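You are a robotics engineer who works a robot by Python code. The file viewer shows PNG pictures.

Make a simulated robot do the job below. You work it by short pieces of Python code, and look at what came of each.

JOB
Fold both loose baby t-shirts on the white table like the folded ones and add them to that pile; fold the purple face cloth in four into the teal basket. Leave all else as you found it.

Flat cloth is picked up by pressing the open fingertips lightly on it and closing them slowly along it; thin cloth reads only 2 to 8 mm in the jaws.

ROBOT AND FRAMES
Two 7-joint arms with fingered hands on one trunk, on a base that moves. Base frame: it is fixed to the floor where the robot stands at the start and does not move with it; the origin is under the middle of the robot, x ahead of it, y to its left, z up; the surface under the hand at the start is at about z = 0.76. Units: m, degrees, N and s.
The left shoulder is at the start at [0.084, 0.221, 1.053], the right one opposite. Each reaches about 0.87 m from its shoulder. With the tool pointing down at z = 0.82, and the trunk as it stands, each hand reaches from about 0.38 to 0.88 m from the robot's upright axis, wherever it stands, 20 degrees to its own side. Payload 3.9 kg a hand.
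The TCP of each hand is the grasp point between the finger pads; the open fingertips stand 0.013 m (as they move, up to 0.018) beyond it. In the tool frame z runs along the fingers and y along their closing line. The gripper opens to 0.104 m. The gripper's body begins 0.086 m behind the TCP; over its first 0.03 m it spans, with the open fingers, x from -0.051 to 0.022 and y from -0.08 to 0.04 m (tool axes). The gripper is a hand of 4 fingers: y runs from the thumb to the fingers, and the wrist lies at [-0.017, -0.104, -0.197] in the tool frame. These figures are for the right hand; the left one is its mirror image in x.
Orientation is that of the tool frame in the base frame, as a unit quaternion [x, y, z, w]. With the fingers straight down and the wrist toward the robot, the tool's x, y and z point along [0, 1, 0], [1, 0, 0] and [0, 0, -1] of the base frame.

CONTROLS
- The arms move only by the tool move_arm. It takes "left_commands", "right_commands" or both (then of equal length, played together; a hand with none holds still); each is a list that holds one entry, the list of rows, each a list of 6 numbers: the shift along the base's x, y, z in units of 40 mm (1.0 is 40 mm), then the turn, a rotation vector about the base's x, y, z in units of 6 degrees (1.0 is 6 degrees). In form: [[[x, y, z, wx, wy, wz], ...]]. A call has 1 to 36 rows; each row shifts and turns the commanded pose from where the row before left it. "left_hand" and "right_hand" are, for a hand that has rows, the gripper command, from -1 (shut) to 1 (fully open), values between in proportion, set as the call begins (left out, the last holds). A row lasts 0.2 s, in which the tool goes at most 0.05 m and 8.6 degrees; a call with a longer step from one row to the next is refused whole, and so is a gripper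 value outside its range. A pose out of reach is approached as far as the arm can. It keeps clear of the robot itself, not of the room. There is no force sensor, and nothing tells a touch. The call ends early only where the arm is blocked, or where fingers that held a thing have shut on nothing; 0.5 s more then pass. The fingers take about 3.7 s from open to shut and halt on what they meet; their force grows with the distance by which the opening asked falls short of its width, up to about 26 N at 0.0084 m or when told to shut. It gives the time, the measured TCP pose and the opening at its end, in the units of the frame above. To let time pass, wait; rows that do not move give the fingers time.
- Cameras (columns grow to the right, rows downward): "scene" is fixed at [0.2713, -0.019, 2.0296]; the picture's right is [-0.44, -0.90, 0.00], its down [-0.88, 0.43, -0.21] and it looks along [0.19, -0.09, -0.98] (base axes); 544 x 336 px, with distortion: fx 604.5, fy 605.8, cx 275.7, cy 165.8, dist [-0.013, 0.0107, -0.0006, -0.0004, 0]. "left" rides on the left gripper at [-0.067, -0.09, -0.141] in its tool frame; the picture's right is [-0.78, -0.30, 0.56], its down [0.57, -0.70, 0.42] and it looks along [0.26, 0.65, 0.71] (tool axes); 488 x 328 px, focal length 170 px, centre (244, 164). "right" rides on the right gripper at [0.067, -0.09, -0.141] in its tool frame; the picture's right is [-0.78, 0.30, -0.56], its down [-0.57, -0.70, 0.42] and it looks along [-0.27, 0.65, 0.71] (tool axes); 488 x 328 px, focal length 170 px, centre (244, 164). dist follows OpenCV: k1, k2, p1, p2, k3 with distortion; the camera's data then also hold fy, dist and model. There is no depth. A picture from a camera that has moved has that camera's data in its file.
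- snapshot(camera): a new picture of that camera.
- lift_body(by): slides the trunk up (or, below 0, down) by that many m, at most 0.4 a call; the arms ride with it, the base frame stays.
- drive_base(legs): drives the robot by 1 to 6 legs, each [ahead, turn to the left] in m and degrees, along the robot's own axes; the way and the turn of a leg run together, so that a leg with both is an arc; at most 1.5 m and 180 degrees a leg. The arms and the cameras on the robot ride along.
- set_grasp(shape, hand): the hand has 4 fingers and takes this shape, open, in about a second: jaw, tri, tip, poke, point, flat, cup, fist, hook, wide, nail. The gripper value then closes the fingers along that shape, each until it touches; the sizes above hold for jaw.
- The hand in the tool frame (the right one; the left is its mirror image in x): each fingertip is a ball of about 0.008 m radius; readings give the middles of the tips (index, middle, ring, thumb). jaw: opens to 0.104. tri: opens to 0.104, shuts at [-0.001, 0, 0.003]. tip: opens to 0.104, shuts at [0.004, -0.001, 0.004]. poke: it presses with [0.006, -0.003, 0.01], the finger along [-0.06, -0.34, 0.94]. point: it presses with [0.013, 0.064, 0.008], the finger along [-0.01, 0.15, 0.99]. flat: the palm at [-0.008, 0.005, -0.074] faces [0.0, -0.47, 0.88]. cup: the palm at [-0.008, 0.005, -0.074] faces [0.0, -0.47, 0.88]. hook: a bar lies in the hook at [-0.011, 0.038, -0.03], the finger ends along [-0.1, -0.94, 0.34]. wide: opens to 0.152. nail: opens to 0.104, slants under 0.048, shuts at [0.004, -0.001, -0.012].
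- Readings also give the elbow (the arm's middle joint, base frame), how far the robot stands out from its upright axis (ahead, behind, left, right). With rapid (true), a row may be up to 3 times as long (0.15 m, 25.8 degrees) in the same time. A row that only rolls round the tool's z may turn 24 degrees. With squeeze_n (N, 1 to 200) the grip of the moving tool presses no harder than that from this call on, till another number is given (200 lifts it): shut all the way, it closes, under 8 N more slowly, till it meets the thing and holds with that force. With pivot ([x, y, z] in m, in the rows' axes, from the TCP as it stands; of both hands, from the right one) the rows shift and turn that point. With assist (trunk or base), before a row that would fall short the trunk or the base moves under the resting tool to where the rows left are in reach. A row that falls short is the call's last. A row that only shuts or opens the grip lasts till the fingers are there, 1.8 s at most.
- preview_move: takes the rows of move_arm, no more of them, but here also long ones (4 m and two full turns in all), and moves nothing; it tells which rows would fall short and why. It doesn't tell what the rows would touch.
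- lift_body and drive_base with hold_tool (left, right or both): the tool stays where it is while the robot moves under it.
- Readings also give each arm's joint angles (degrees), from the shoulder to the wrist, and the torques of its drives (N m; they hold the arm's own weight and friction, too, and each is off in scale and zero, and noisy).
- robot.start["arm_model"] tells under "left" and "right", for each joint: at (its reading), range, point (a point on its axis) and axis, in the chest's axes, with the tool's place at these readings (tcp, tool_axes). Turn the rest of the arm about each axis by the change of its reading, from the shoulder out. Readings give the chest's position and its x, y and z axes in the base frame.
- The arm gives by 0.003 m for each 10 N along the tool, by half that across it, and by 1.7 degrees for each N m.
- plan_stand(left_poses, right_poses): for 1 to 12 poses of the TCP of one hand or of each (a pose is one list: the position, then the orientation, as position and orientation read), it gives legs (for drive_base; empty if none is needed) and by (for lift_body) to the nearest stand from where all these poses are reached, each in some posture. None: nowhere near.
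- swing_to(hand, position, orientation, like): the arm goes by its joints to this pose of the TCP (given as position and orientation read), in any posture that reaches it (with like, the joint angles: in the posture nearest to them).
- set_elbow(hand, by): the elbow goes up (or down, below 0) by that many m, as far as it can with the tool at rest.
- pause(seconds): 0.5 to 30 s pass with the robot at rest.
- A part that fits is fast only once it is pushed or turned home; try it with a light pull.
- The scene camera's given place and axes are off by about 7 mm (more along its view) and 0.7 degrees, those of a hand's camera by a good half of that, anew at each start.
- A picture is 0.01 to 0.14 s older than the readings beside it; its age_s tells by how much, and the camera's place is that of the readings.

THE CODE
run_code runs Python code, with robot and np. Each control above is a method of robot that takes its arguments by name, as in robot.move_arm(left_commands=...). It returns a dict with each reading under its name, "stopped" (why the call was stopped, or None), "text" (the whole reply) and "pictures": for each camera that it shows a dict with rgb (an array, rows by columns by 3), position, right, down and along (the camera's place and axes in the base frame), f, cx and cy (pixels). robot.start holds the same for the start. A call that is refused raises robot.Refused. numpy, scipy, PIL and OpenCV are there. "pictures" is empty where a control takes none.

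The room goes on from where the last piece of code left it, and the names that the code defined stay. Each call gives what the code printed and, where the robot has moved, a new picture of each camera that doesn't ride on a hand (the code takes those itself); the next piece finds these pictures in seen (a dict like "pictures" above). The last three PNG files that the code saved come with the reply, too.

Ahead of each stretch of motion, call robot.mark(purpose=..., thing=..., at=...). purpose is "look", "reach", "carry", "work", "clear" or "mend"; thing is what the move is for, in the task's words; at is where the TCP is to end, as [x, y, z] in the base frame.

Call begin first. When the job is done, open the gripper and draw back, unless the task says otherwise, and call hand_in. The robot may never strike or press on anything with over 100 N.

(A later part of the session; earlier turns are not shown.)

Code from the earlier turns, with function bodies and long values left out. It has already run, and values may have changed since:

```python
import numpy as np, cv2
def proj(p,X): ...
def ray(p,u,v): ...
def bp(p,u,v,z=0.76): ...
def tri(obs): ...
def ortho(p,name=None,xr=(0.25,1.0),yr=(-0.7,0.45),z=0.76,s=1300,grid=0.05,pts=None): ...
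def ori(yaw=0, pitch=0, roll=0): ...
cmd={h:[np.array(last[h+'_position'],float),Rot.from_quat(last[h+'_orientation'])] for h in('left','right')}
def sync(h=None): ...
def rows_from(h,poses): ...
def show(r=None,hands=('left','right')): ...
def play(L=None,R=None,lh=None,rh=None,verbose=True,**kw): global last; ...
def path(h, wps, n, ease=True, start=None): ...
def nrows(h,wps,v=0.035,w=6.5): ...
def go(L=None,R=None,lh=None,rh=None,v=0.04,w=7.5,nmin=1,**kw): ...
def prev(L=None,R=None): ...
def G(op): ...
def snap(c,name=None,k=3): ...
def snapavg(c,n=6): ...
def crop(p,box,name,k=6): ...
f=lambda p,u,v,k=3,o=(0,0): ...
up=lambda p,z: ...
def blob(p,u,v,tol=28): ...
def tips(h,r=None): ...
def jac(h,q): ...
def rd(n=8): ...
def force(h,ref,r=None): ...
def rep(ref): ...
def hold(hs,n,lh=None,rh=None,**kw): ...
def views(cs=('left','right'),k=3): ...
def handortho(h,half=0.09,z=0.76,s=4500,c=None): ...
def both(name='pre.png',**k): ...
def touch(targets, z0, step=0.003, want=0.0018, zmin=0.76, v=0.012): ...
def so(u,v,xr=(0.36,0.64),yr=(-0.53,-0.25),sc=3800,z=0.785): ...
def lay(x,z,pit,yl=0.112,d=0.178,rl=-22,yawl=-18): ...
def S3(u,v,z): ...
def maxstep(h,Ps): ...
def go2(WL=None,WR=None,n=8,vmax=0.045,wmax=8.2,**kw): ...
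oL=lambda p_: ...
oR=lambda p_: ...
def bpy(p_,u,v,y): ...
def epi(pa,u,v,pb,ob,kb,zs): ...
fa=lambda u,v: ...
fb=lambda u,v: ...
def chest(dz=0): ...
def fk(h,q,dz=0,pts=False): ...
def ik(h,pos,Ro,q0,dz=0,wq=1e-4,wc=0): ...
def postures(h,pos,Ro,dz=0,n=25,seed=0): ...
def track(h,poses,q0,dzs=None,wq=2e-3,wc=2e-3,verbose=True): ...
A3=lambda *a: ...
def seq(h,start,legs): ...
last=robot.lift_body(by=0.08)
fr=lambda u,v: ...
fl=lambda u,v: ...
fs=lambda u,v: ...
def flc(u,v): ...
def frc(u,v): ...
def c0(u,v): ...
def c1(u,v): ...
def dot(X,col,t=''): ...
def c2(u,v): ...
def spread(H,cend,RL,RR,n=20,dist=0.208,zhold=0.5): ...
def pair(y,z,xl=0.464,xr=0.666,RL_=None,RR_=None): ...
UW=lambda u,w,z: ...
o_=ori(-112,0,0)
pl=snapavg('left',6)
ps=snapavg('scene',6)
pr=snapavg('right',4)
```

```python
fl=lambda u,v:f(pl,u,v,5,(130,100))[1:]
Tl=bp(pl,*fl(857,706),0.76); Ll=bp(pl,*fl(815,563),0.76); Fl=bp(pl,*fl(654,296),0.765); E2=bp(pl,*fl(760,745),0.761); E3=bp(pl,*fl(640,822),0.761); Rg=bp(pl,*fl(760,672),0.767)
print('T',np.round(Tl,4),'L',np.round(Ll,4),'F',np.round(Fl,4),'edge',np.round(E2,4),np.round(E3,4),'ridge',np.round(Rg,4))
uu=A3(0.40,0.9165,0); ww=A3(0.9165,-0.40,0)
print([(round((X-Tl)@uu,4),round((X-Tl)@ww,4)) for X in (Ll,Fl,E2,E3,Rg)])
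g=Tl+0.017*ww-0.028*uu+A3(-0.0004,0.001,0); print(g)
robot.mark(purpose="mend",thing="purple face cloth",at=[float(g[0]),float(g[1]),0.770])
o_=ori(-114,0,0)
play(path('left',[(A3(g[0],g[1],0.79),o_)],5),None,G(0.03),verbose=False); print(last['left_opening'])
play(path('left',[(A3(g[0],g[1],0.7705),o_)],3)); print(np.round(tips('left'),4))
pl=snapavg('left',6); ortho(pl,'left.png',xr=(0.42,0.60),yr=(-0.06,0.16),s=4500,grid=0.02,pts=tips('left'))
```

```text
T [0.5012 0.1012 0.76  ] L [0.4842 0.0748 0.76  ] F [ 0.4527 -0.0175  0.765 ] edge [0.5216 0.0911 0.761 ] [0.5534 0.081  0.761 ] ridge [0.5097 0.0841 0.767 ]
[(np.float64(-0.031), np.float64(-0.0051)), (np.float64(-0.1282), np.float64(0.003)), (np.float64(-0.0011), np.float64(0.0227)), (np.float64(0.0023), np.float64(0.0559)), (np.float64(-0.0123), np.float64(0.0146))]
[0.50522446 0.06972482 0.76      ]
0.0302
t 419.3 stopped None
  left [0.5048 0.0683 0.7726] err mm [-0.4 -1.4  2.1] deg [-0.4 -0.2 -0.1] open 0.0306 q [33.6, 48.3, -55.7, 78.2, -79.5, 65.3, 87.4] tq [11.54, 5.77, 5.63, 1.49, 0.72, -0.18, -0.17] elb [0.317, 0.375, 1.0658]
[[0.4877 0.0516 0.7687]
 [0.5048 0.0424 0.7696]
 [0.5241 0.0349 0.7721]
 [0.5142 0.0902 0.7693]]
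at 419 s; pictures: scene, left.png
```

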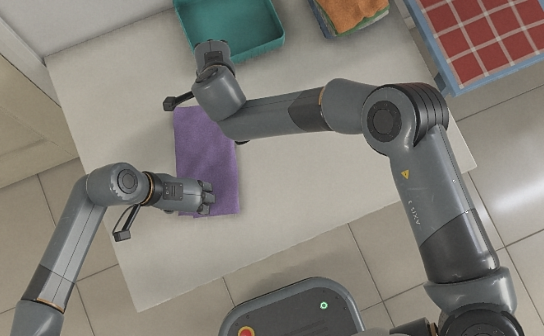

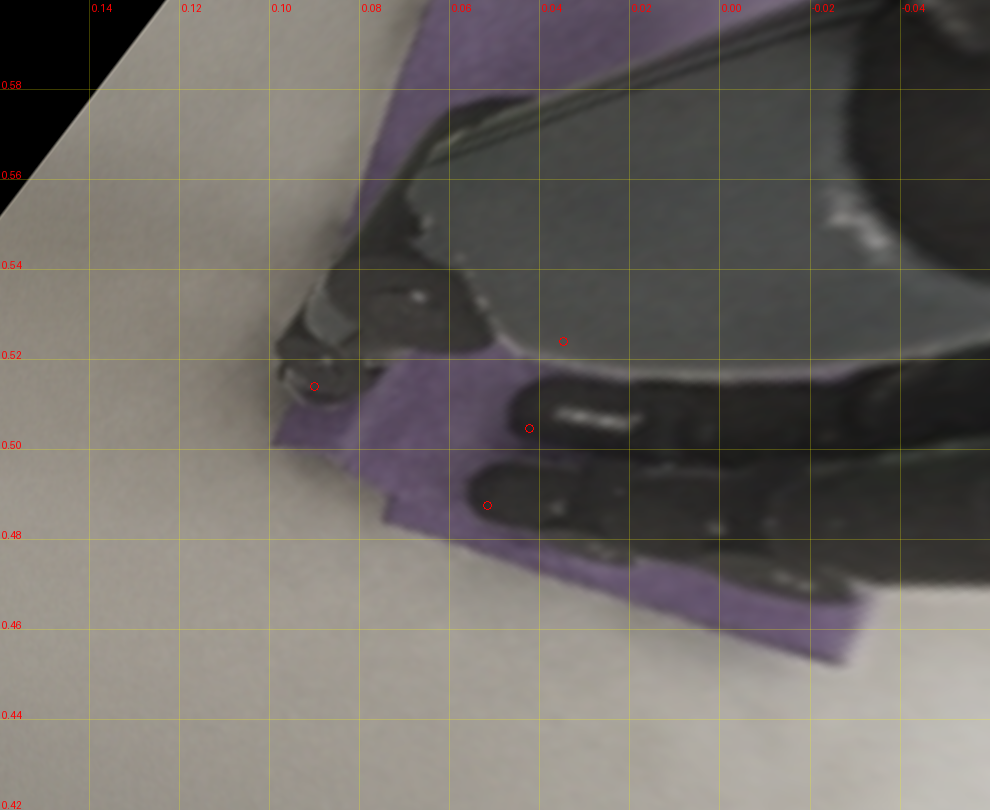

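```python
hold('l',1,-1,verbose=False); print(last['left_opening'])
hold('l',3,-1)
pl=snapavg('left',6); crop(pl,(180,130,330,270),'left0.png',6)
ps=snapavg('scene',6); ortho(ps,'scene.png',xr=(0.42,0.76),yr=(-0.18,0.14),s=2800)
```

```text
0.0
t 422.3 stopped None
  left [0.5059 0.0681 0.7733] err mm [ 0.7 -1.6  2.8] deg [-0.3 -0.3 -0.1] open 0.0 q [33.6, 48.4, -55.7, 78.3, -79.6, 65.2, 87.5] tq [10.97, 6.08, 4.89, 1.46, 0.53, -0.03, -0.13] elb [0.317, 0.3761, 1.0659]
at 422 s; pictures: scene, left0.png, scene.png
```

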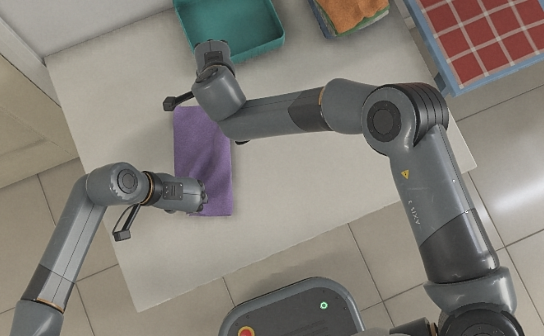

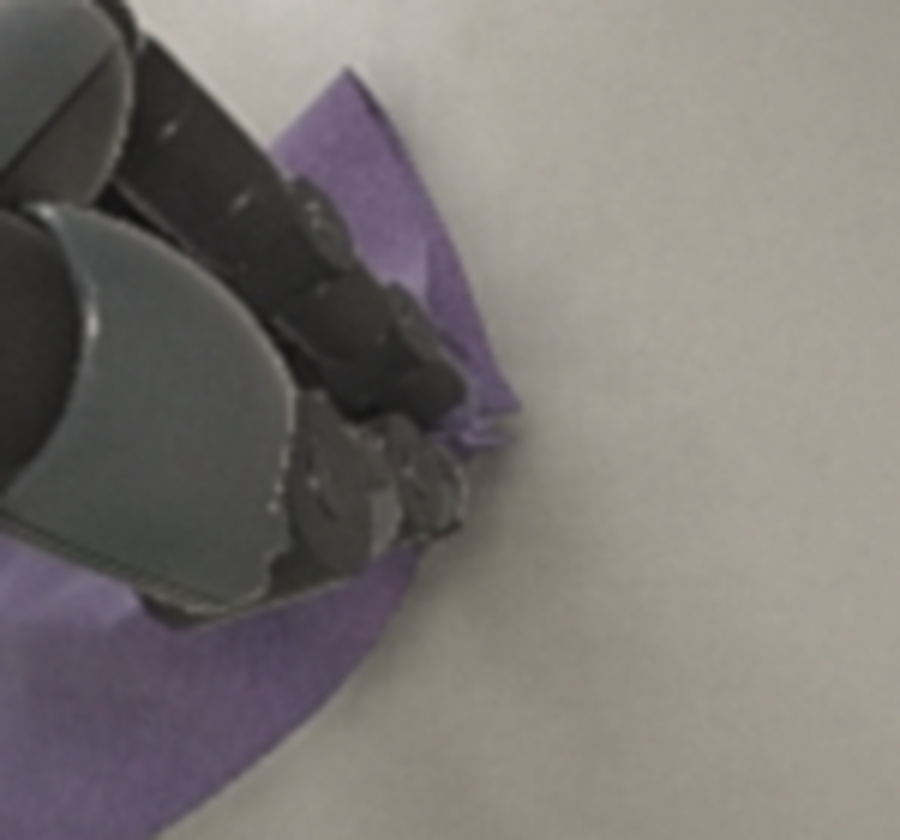

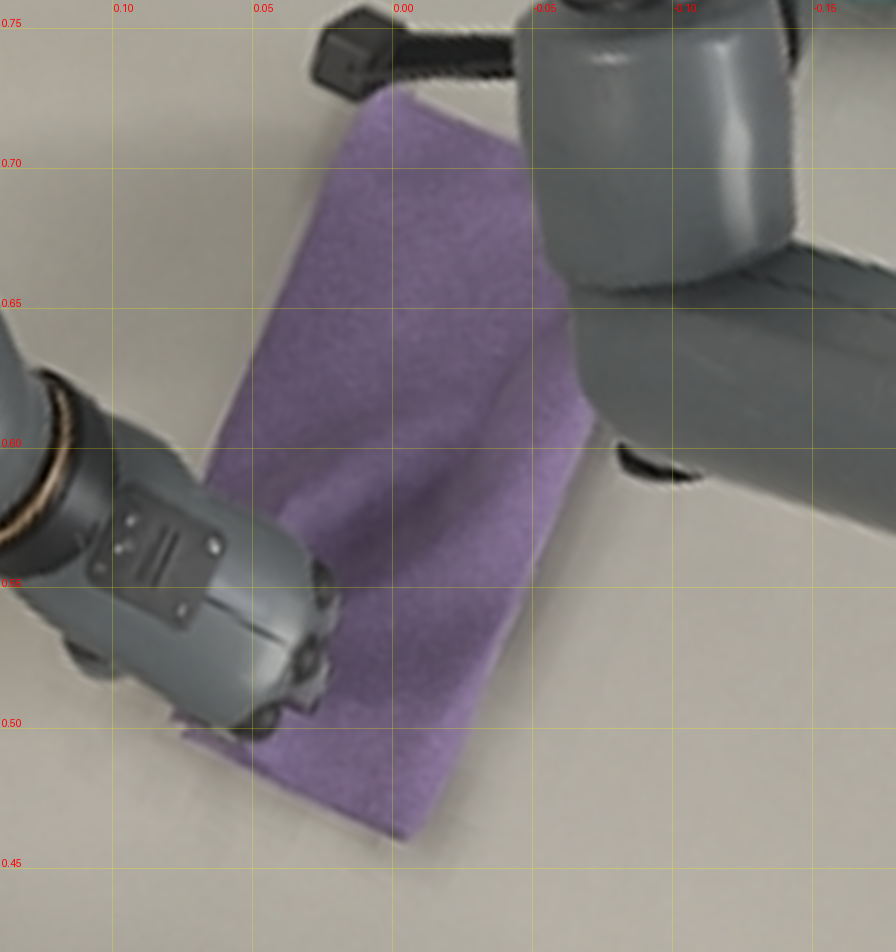

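```python
F0=A3(0.454,0.002,0.76); uu=A3(0.42,0.9075,0); ww=A3(0.9075,-0.42,0)
print((cmd['left'][0]-F0)@uu,(cmd['left'][0]-F0)@ww)
play(path('left',[(UW(0.078,0.020,0.027),ori(-114,1,0)),(UW(0.066,0.022,0.048),ori(-114,3,0))],4))
pl=snapavg('left',6); crop(pl,(130,100,370,320),'left0.png',5)
ps=snapavg('scene',6); ortho(ps,'scene.png',xr=(0.42,0.76),yr=(-0.18,0.14),s=2800)
```

```text
0.08297455166878204 0.018041775453794515
t 423.5 stopped None
  left [0.5015 0.0525 0.8079] err mm [-0.2 -0.2 -0.1] deg [ 0.1 -0.1 -0.1] open 0.0 q [34.6, 49.6, -54.2, 82.3, -77.3, 66.9, 90.8] tq [13.31, 6.73, 6.8, 2.94, 1.39, -0.01, -0.03] elb [0.3201, 0.379, 1.073]
at 424 s; pictures: scene, left0.png, scene.png
```

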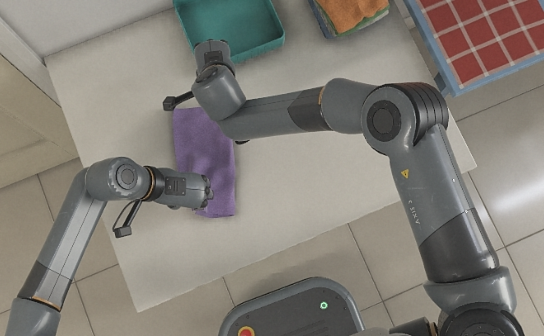

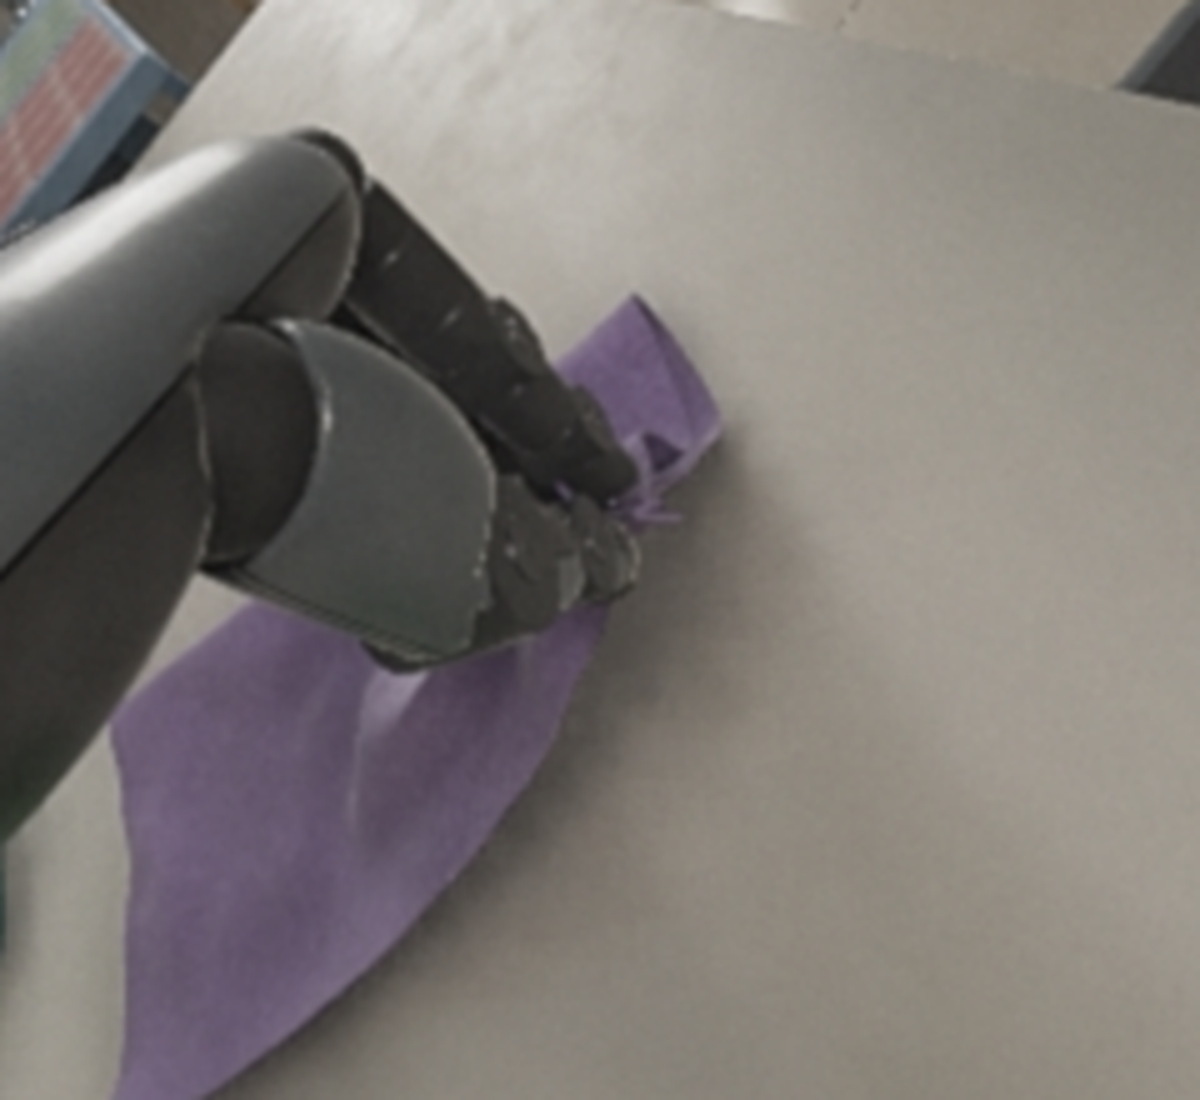

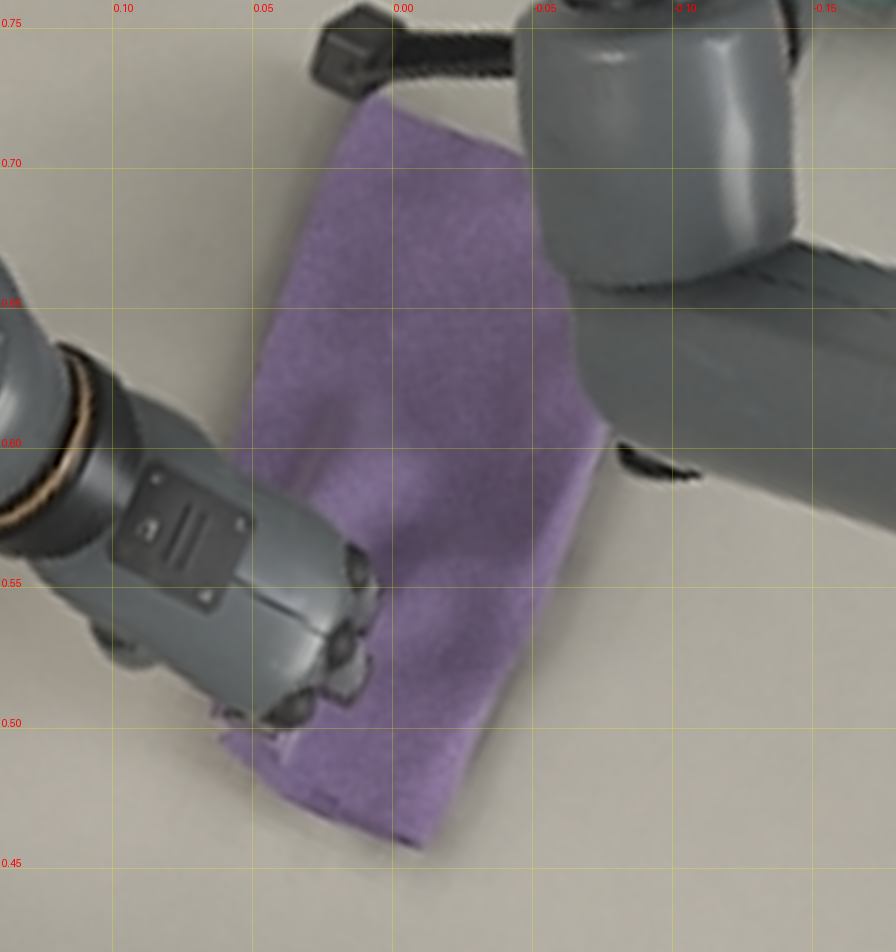

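```python
robot.mark(purpose="mend",thing="purple face cloth",at=[0.50,0.066,0.783])
play(path('left',[(A3(0.500,0.064,0.795),ori(-114,14,0)),(A3(0.499,0.067,0.784),ori(-114,24,0))],4),verbose=False)
hold('l',1,G(0.026))
pl=snapavg('left',6); crop(pl,(130,100,370,320),'left0.png',5)
ps=snapavg('scene',6); ortho(ps,'scene.png',xr=(0.42,0.76),yr=(-0.18,0.14),s=2800)
```

```text
t 426.0 stopped None
  left [0.4986 0.0666 0.784 ] err mm [-0.4 -0.4  0. ] deg [-0.1 -0.1  0.1] open 0.0252 q [26.9, 43.2, -48.6, 66.0, -59.6, 76.0, 67.7] tq [12.66, 6.14, 5.68, 2.63, 1.31, 0.35, -0.06] elb [0.2949, 0.3638, 1.035]
at 426 s; pictures: scene, left0.png, scene.png
```

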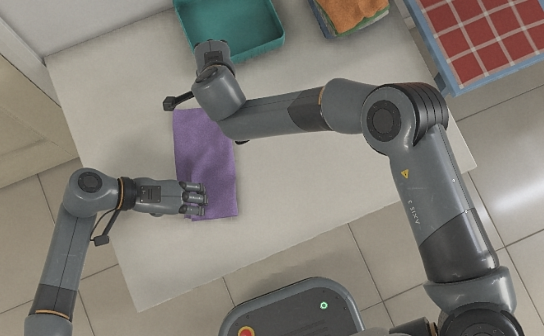

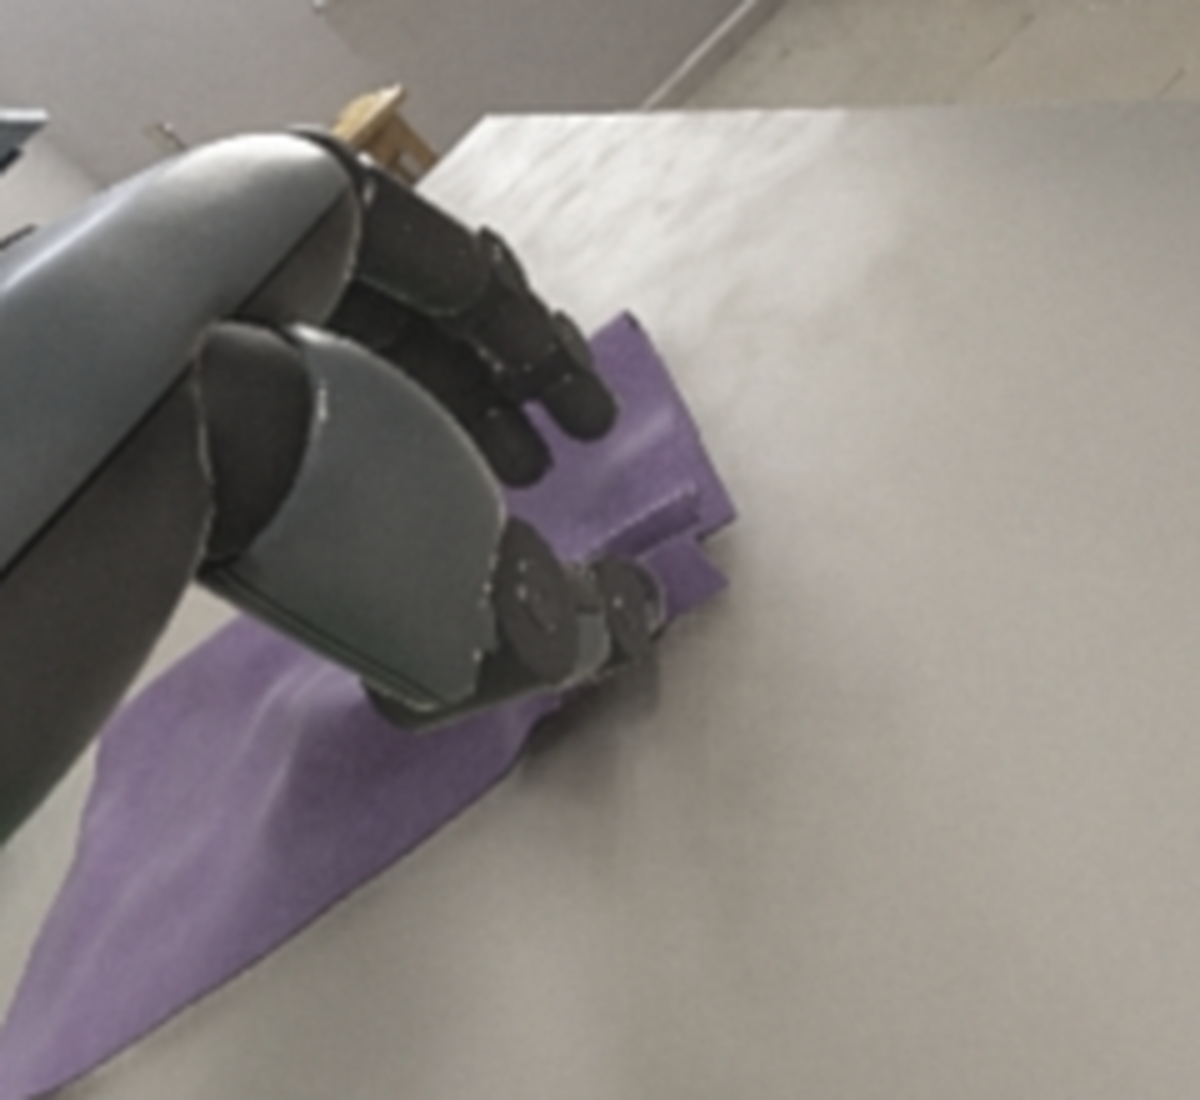

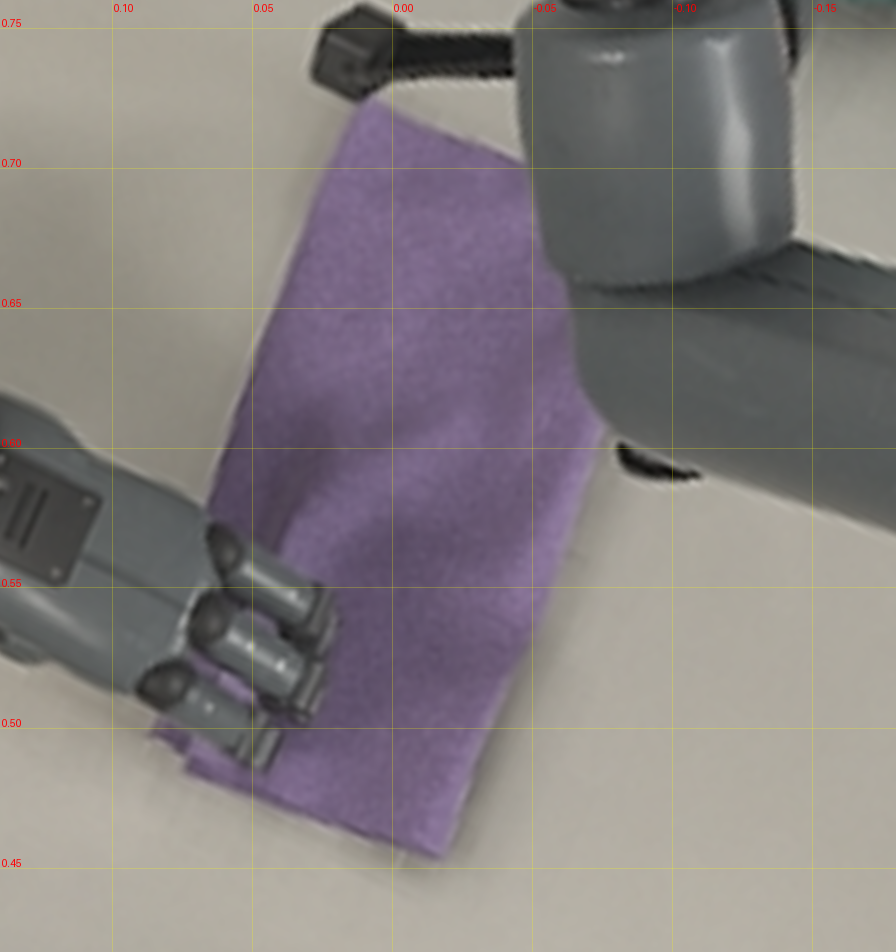

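```python
pr=snapavg('right',6)
im=ortho(pr,'right0.png',xr=(0.58,0.78),yr=(-0.16,0.08),s=4000,grid=0.02,z=0.762)
def purple(im):
    a=np.asarray(im).astype(int); return ((a[...,2]-a[...,1])>8)&((a[...,0]-a[...,1])>8)
def corners(p,xr,yr,z=0.762,s=2000):
    m=purple(ortho(p,None,xr=xr,yr=yr,z=z,s=s,grid=0)).astype(np.uint8)
    m=cv2.morphologyEx(m,cv2.MORPH_OPEN,np.ones((3,3),np.uint8))
    c=max(cv2.findContours(m,cv2.RETR_EXTERNAL,cv2.CHAIN_APPROX_NONE)[0],key=cv2.contourArea)
    ap=cv2.approxPolyDP(c,0.003*s,True)[:,0]
    return np.round(np.c_[xr[1]-ap[:,1]/s,yr[1]-ap[:,0]/s],4),cv2.contourArea(c)/s/s
print(corners(pr,(0.58,0.78),(-0.16,0.08)))
```

```text
(array([[ 0.7145,  0.0085],
       [ 0.682 ,  0.026 ],
       [ 0.613 ,  0.0495],
       [ 0.6065,  0.047 ],
       [ 0.5985, -0.08  ],
       [ 0.674 , -0.1075]]), 0.012358375000000001)
at 426 s; pictures: right0.png
```

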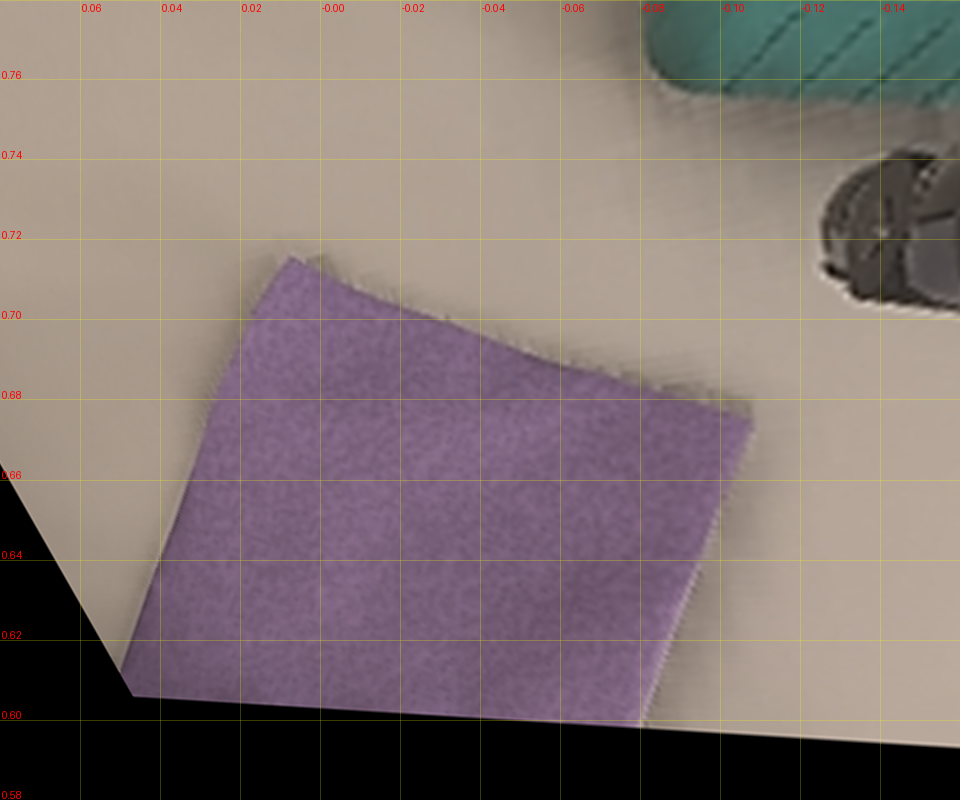

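```python
w2=A3(0.94,-0.342,0); u2=A3(0.342,0.94,0)
g=A3(0.6925,-0.049,0)+0.005*u2-0.025*w2; print(g)
robot.mark(purpose="reach",thing="purple face cloth",at=[float(g[0]),float(g[1]),0.769])
A=path('left',[(A3(0.502,0.072,0.815),ori(-113,22,0)),(A3(0.56,0.19,0.88),ori(-100,12,0))],8)
B=path('right',[(A3(g[0]+0.012,g[1]-0.016,0.825),ori(-19,0,0)),(A3(g[0],g[1],0.783),ori(-20,0,0))],8)
r=prev(A,B)
if 'every row is in reach' in r['text']:
    play(A,B,None,G(0.03))
    ps=snapavg('scene',6); pl=snapavg('left',8); pr=snapavg('right',6)
    ortho(ps,'scene.png',xr=(0.42,0.76),yr=(-0.18,0.14),s=2800); crop(pl,(180,60,400,260),'left.png',5); ortho(pr,'right.png',xr=(0.58,0.78),yr=(-0.16,0.08),s=4000,grid=0.02,z=0.762,pts=tips('right')); print(np.round(tips('right'),4))
```

```text
[ 0.67071 -0.03575  0.     ]
every row is in reach
left fingertips at the last pose, as now bent (base frame): [[0.547, 0.17, 0.881], [0.567, 0.167, 0.881], [0.587, 0.164, 0.884], [0.563, 0.21, 0.873]]
right fingertips at the last pose, as now bent (base frame): [[0.695, -0.035, 0.78], [0.687, -0.054, 0.78], [0.681, -0.073, 0.784], [0.648, -0.028, 0.781]]
t 428.2 stopped None
  left [0.56   0.1903 0.8799] err mm [ 0.   0.3 -0.1] deg [-0.3  0.   0.1] open 0.0256 q [26.6, 62.7, -39.3, 76.0, -58.9, 75.0, 81.8] tq [12.93, 10.3, 6.96, 1.82, 1.34, 0.05, -0.04] elb [0.279, 0.4339, 1.1071]
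  right [ 0.6702 -0.0361  0.783 ] err mm [-0.5 -0.4  0. ] deg [-0.2  0.  -0.1] open 0.0293 q [87.6, 14.9, -123.4, 75.3, 52.6, -51.4, 123.3] tq [19.36, 5.33, 8.08, -3.09, -1.24, -0.28, 0.04] elb [0.401, -0.2311, 1.203]
[[ 0.6953 -0.036   0.7793]
 [ 0.6866 -0.0541  0.7794]
 [ 0.6812 -0.0732  0.7827]
 [ 0.6473 -0.0278  0.7795]]
at 428 s; pictures: scene, scene.png, left.png, right.png
```

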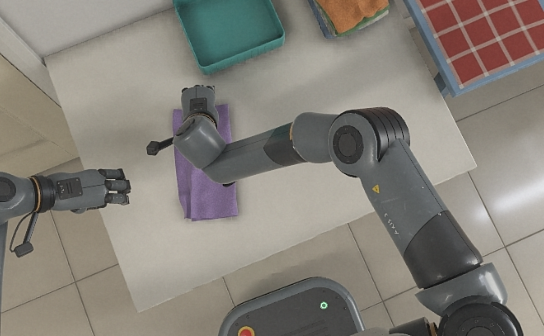

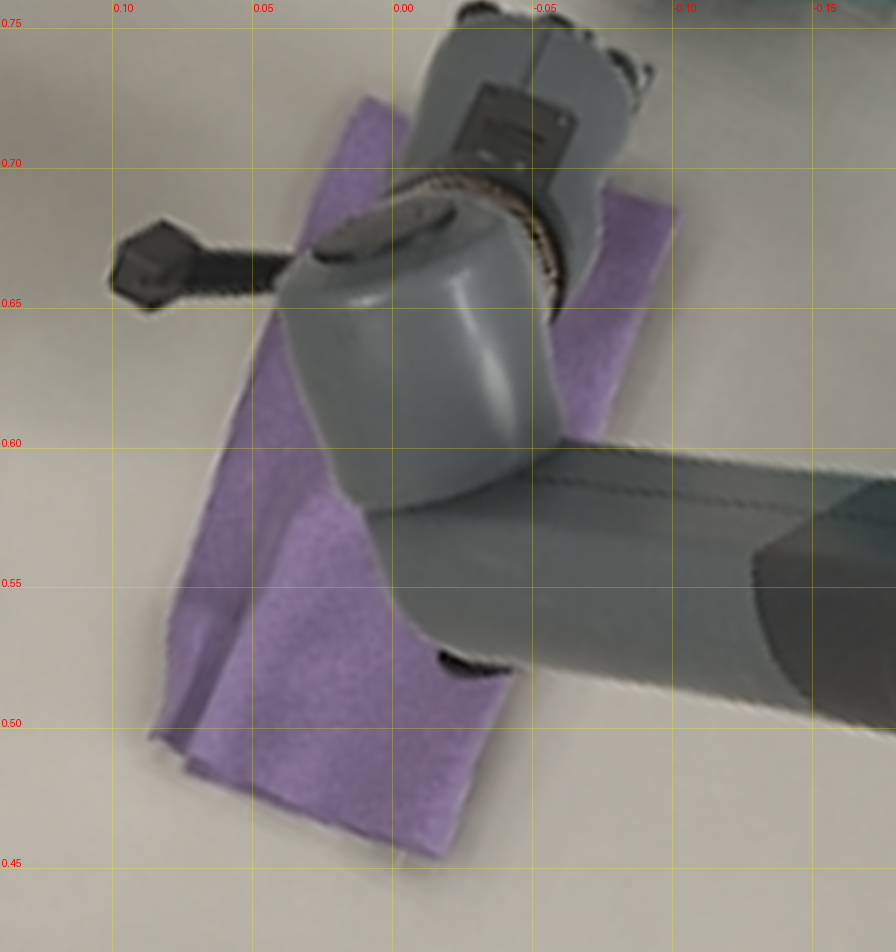

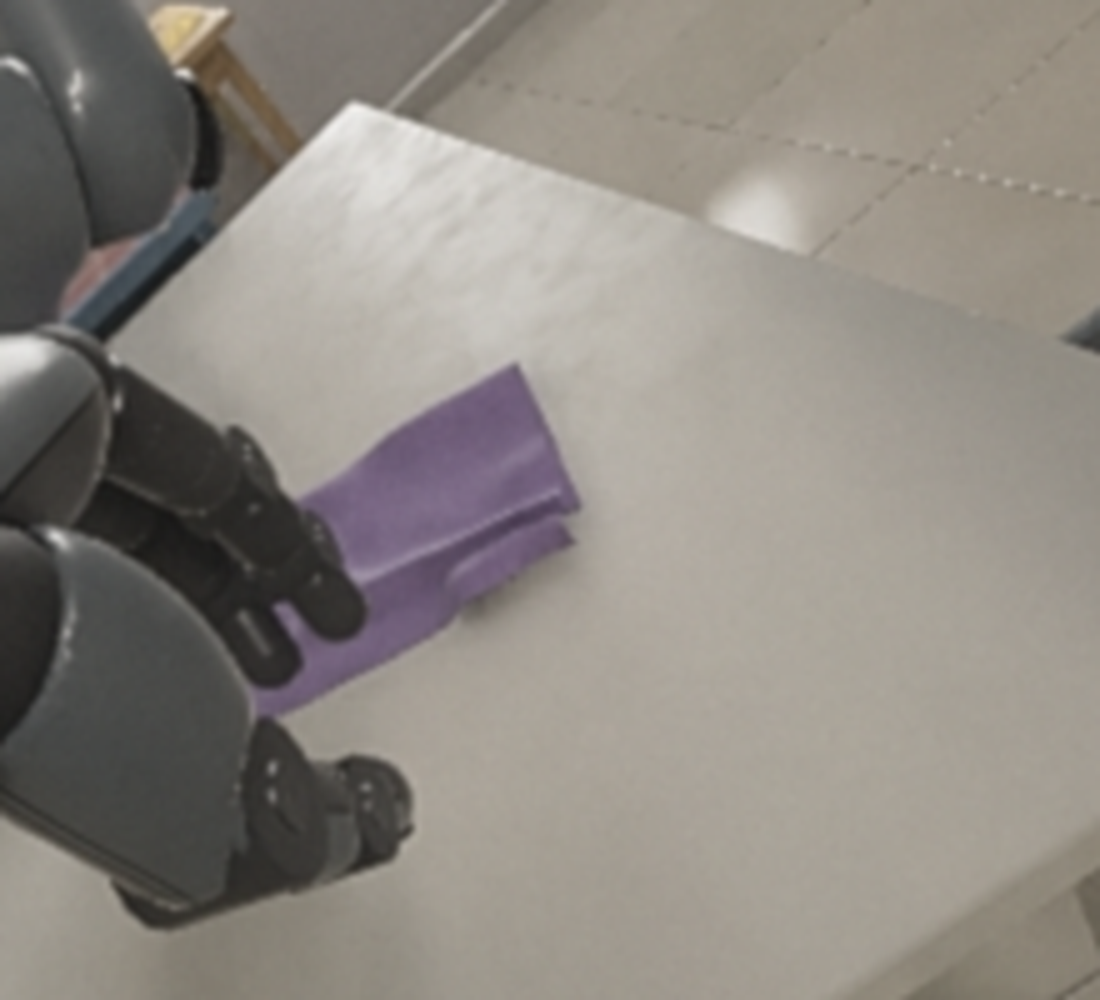

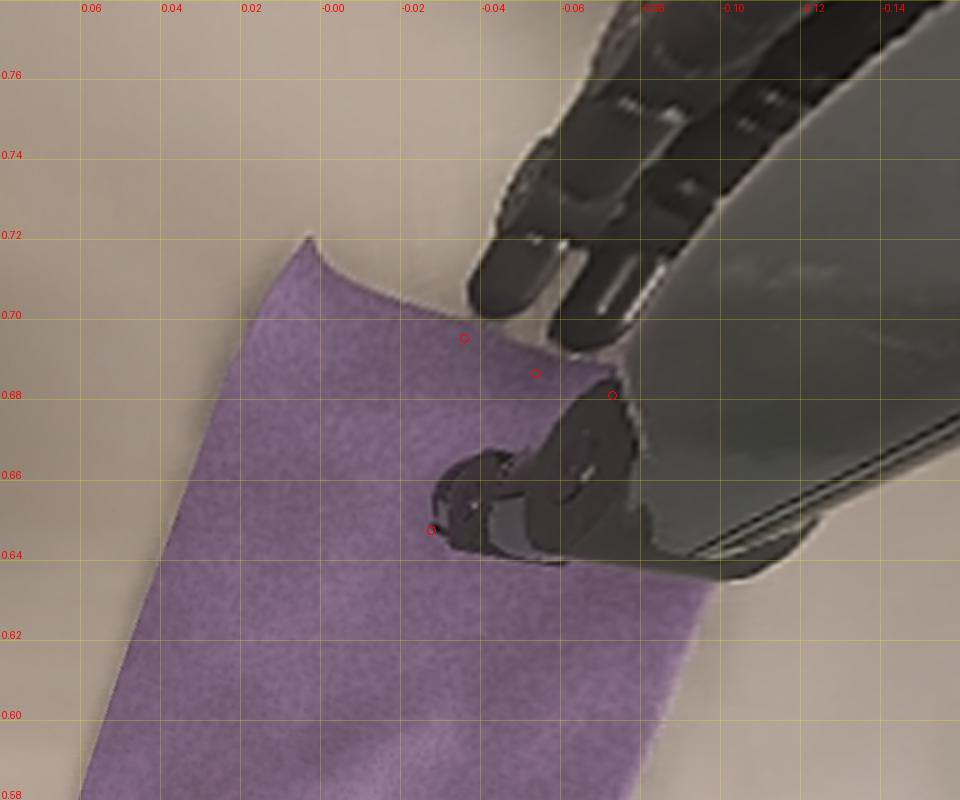

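```python
play(None,path('right',[(A3(g[0],g[1],0.7675),ori(-20,0,0))],3)); print(np.round(tips('right'),4))
```

```text
t 429.2 stopped None
  right [ 0.6712 -0.036   0.7702] err mm [ 0.5 -0.3  2.7] deg [-0.1 -0.1 -0.1] open 0.0297 q [86.5, 13.1, -124.8, 72.7, 52.7, -50.1, 123.9] tq [17.66, 4.57, 7.0, -2.6, -0.64, -0.14, 0.03] elb [0.3999, -0.2253, 1.1942]
[[ 0.6963 -0.0359  0.7665]
 [ 0.6876 -0.0539  0.7666]
 [ 0.6822 -0.0731  0.7699]
 [ 0.6483 -0.0277  0.7667]]
at 429 s; pictures: scene
```

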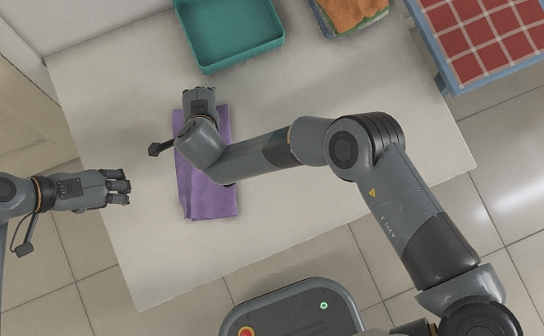

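```python
hold('r',1,None,-1)
pr=snapavg('right',4); crop(pr,(130,120,330,300),'right0.png',5)
ps=snapavg('scene',6); ortho(ps,'scene.png',xr=(0.42,0.76),yr=(-0.18,0.14),s=2800)
```

```text
t 431.2 stopped None
  right [ 0.6714 -0.0359  0.771 ] err mm [ 0.7 -0.2  3.5] deg [-0.2 -0.1 -0.1] open 0.0 q [86.6, 13.2, -124.8, 72.7, 52.7, -50.1, 123.9] tq [15.24, 3.38, 6.28, -2.19, -0.48, 0.24, 0.0] elb [0.3999, -0.2253, 1.1942]
at 431 s; pictures: scene, right0.png, scene.png
```

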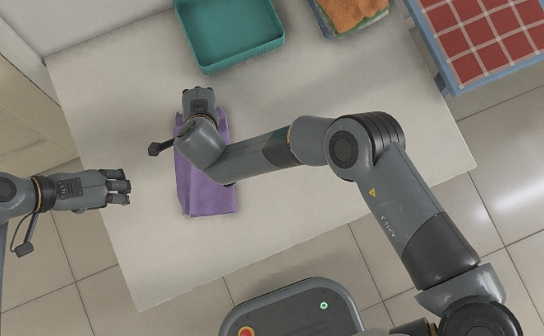

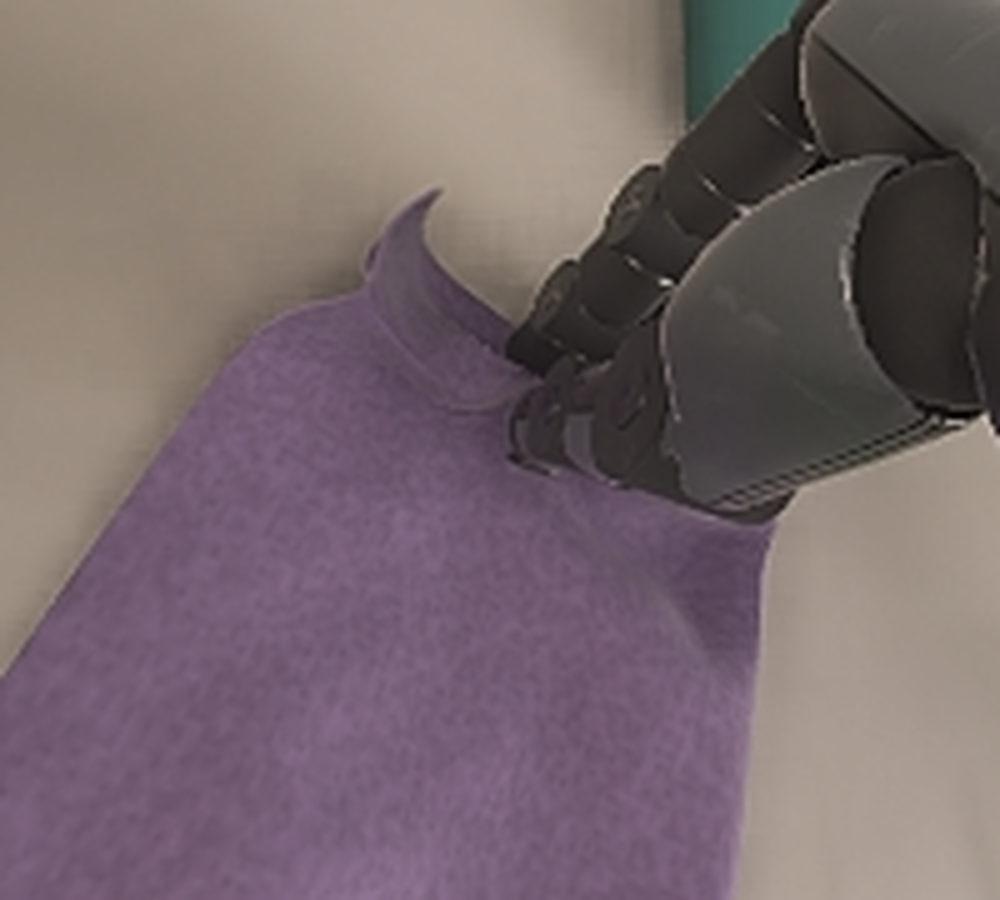

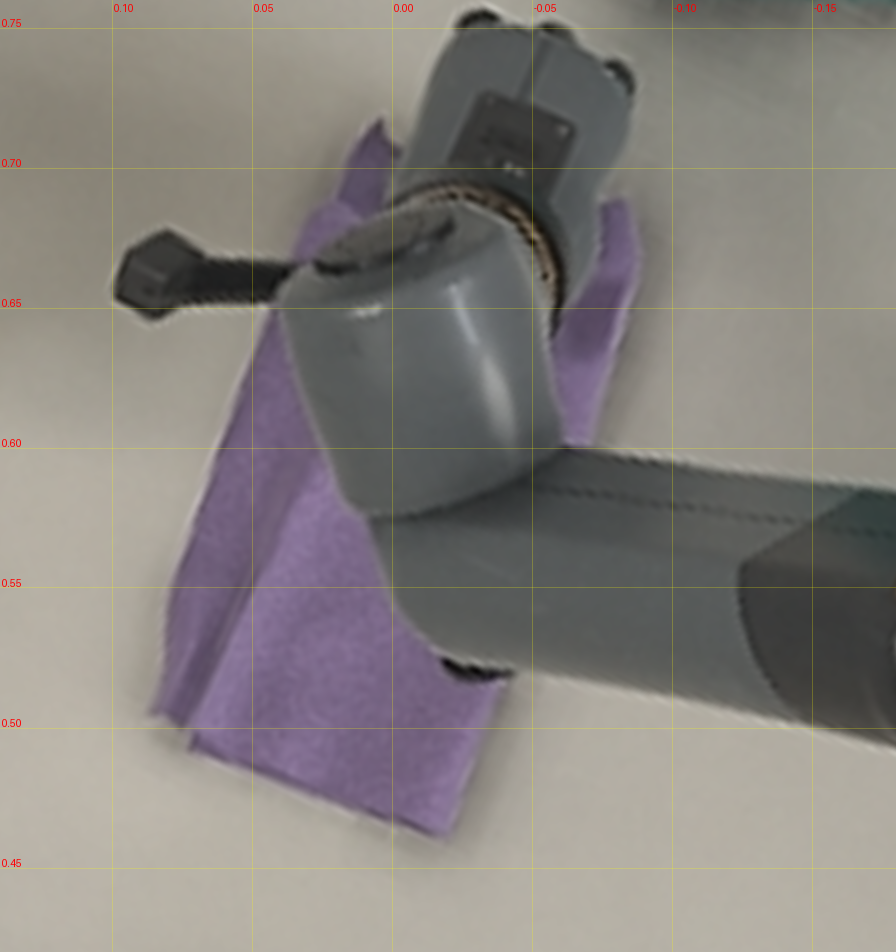

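```python
N0=A3(0.4726,0.040,0)
NW=lambda w,z,u=0: N0+w*w2+u*u2+A3(0,0,z)
robot.mark(purpose="work",thing="purple face cloth",at=NW(0.032,0.79).tolist())
B=path('right',[(NW(0.200,0.797,-0.003),ori(-20,2,0)),(NW(0.168,0.824,-0.002),ori(-20,8,0)),(NW(0.125,0.837,0),ori(-20,15,0))],7)
play(None,B)
ps=snapavg('scene',6); pl=snapavg('left',8); pr=snapavg('right',4)
crop(ps,(130,70,290,240),'scene.png',6); crop(pl,(180,60,400,260),'left.png',5); crop(pr,(0,0,488,328),'right.png',3)
```

```text
t 433.3 stopped None
  right [ 0.5894 -0.0029  0.8379] err mm [-0.7 -0.1  0.9] deg [-0.2  0.   0. ] open 0.0 q [92.8, 15.6, -122.5, 98.6, 37.6, -76.8, 143.7] tq [16.17, 4.69, 8.81, -1.94, -1.41, -0.77, 0.05] elb [0.4039, -0.2262, 1.2341]
at 433 s; pictures: scene, scene.png, left.png, right.png
```

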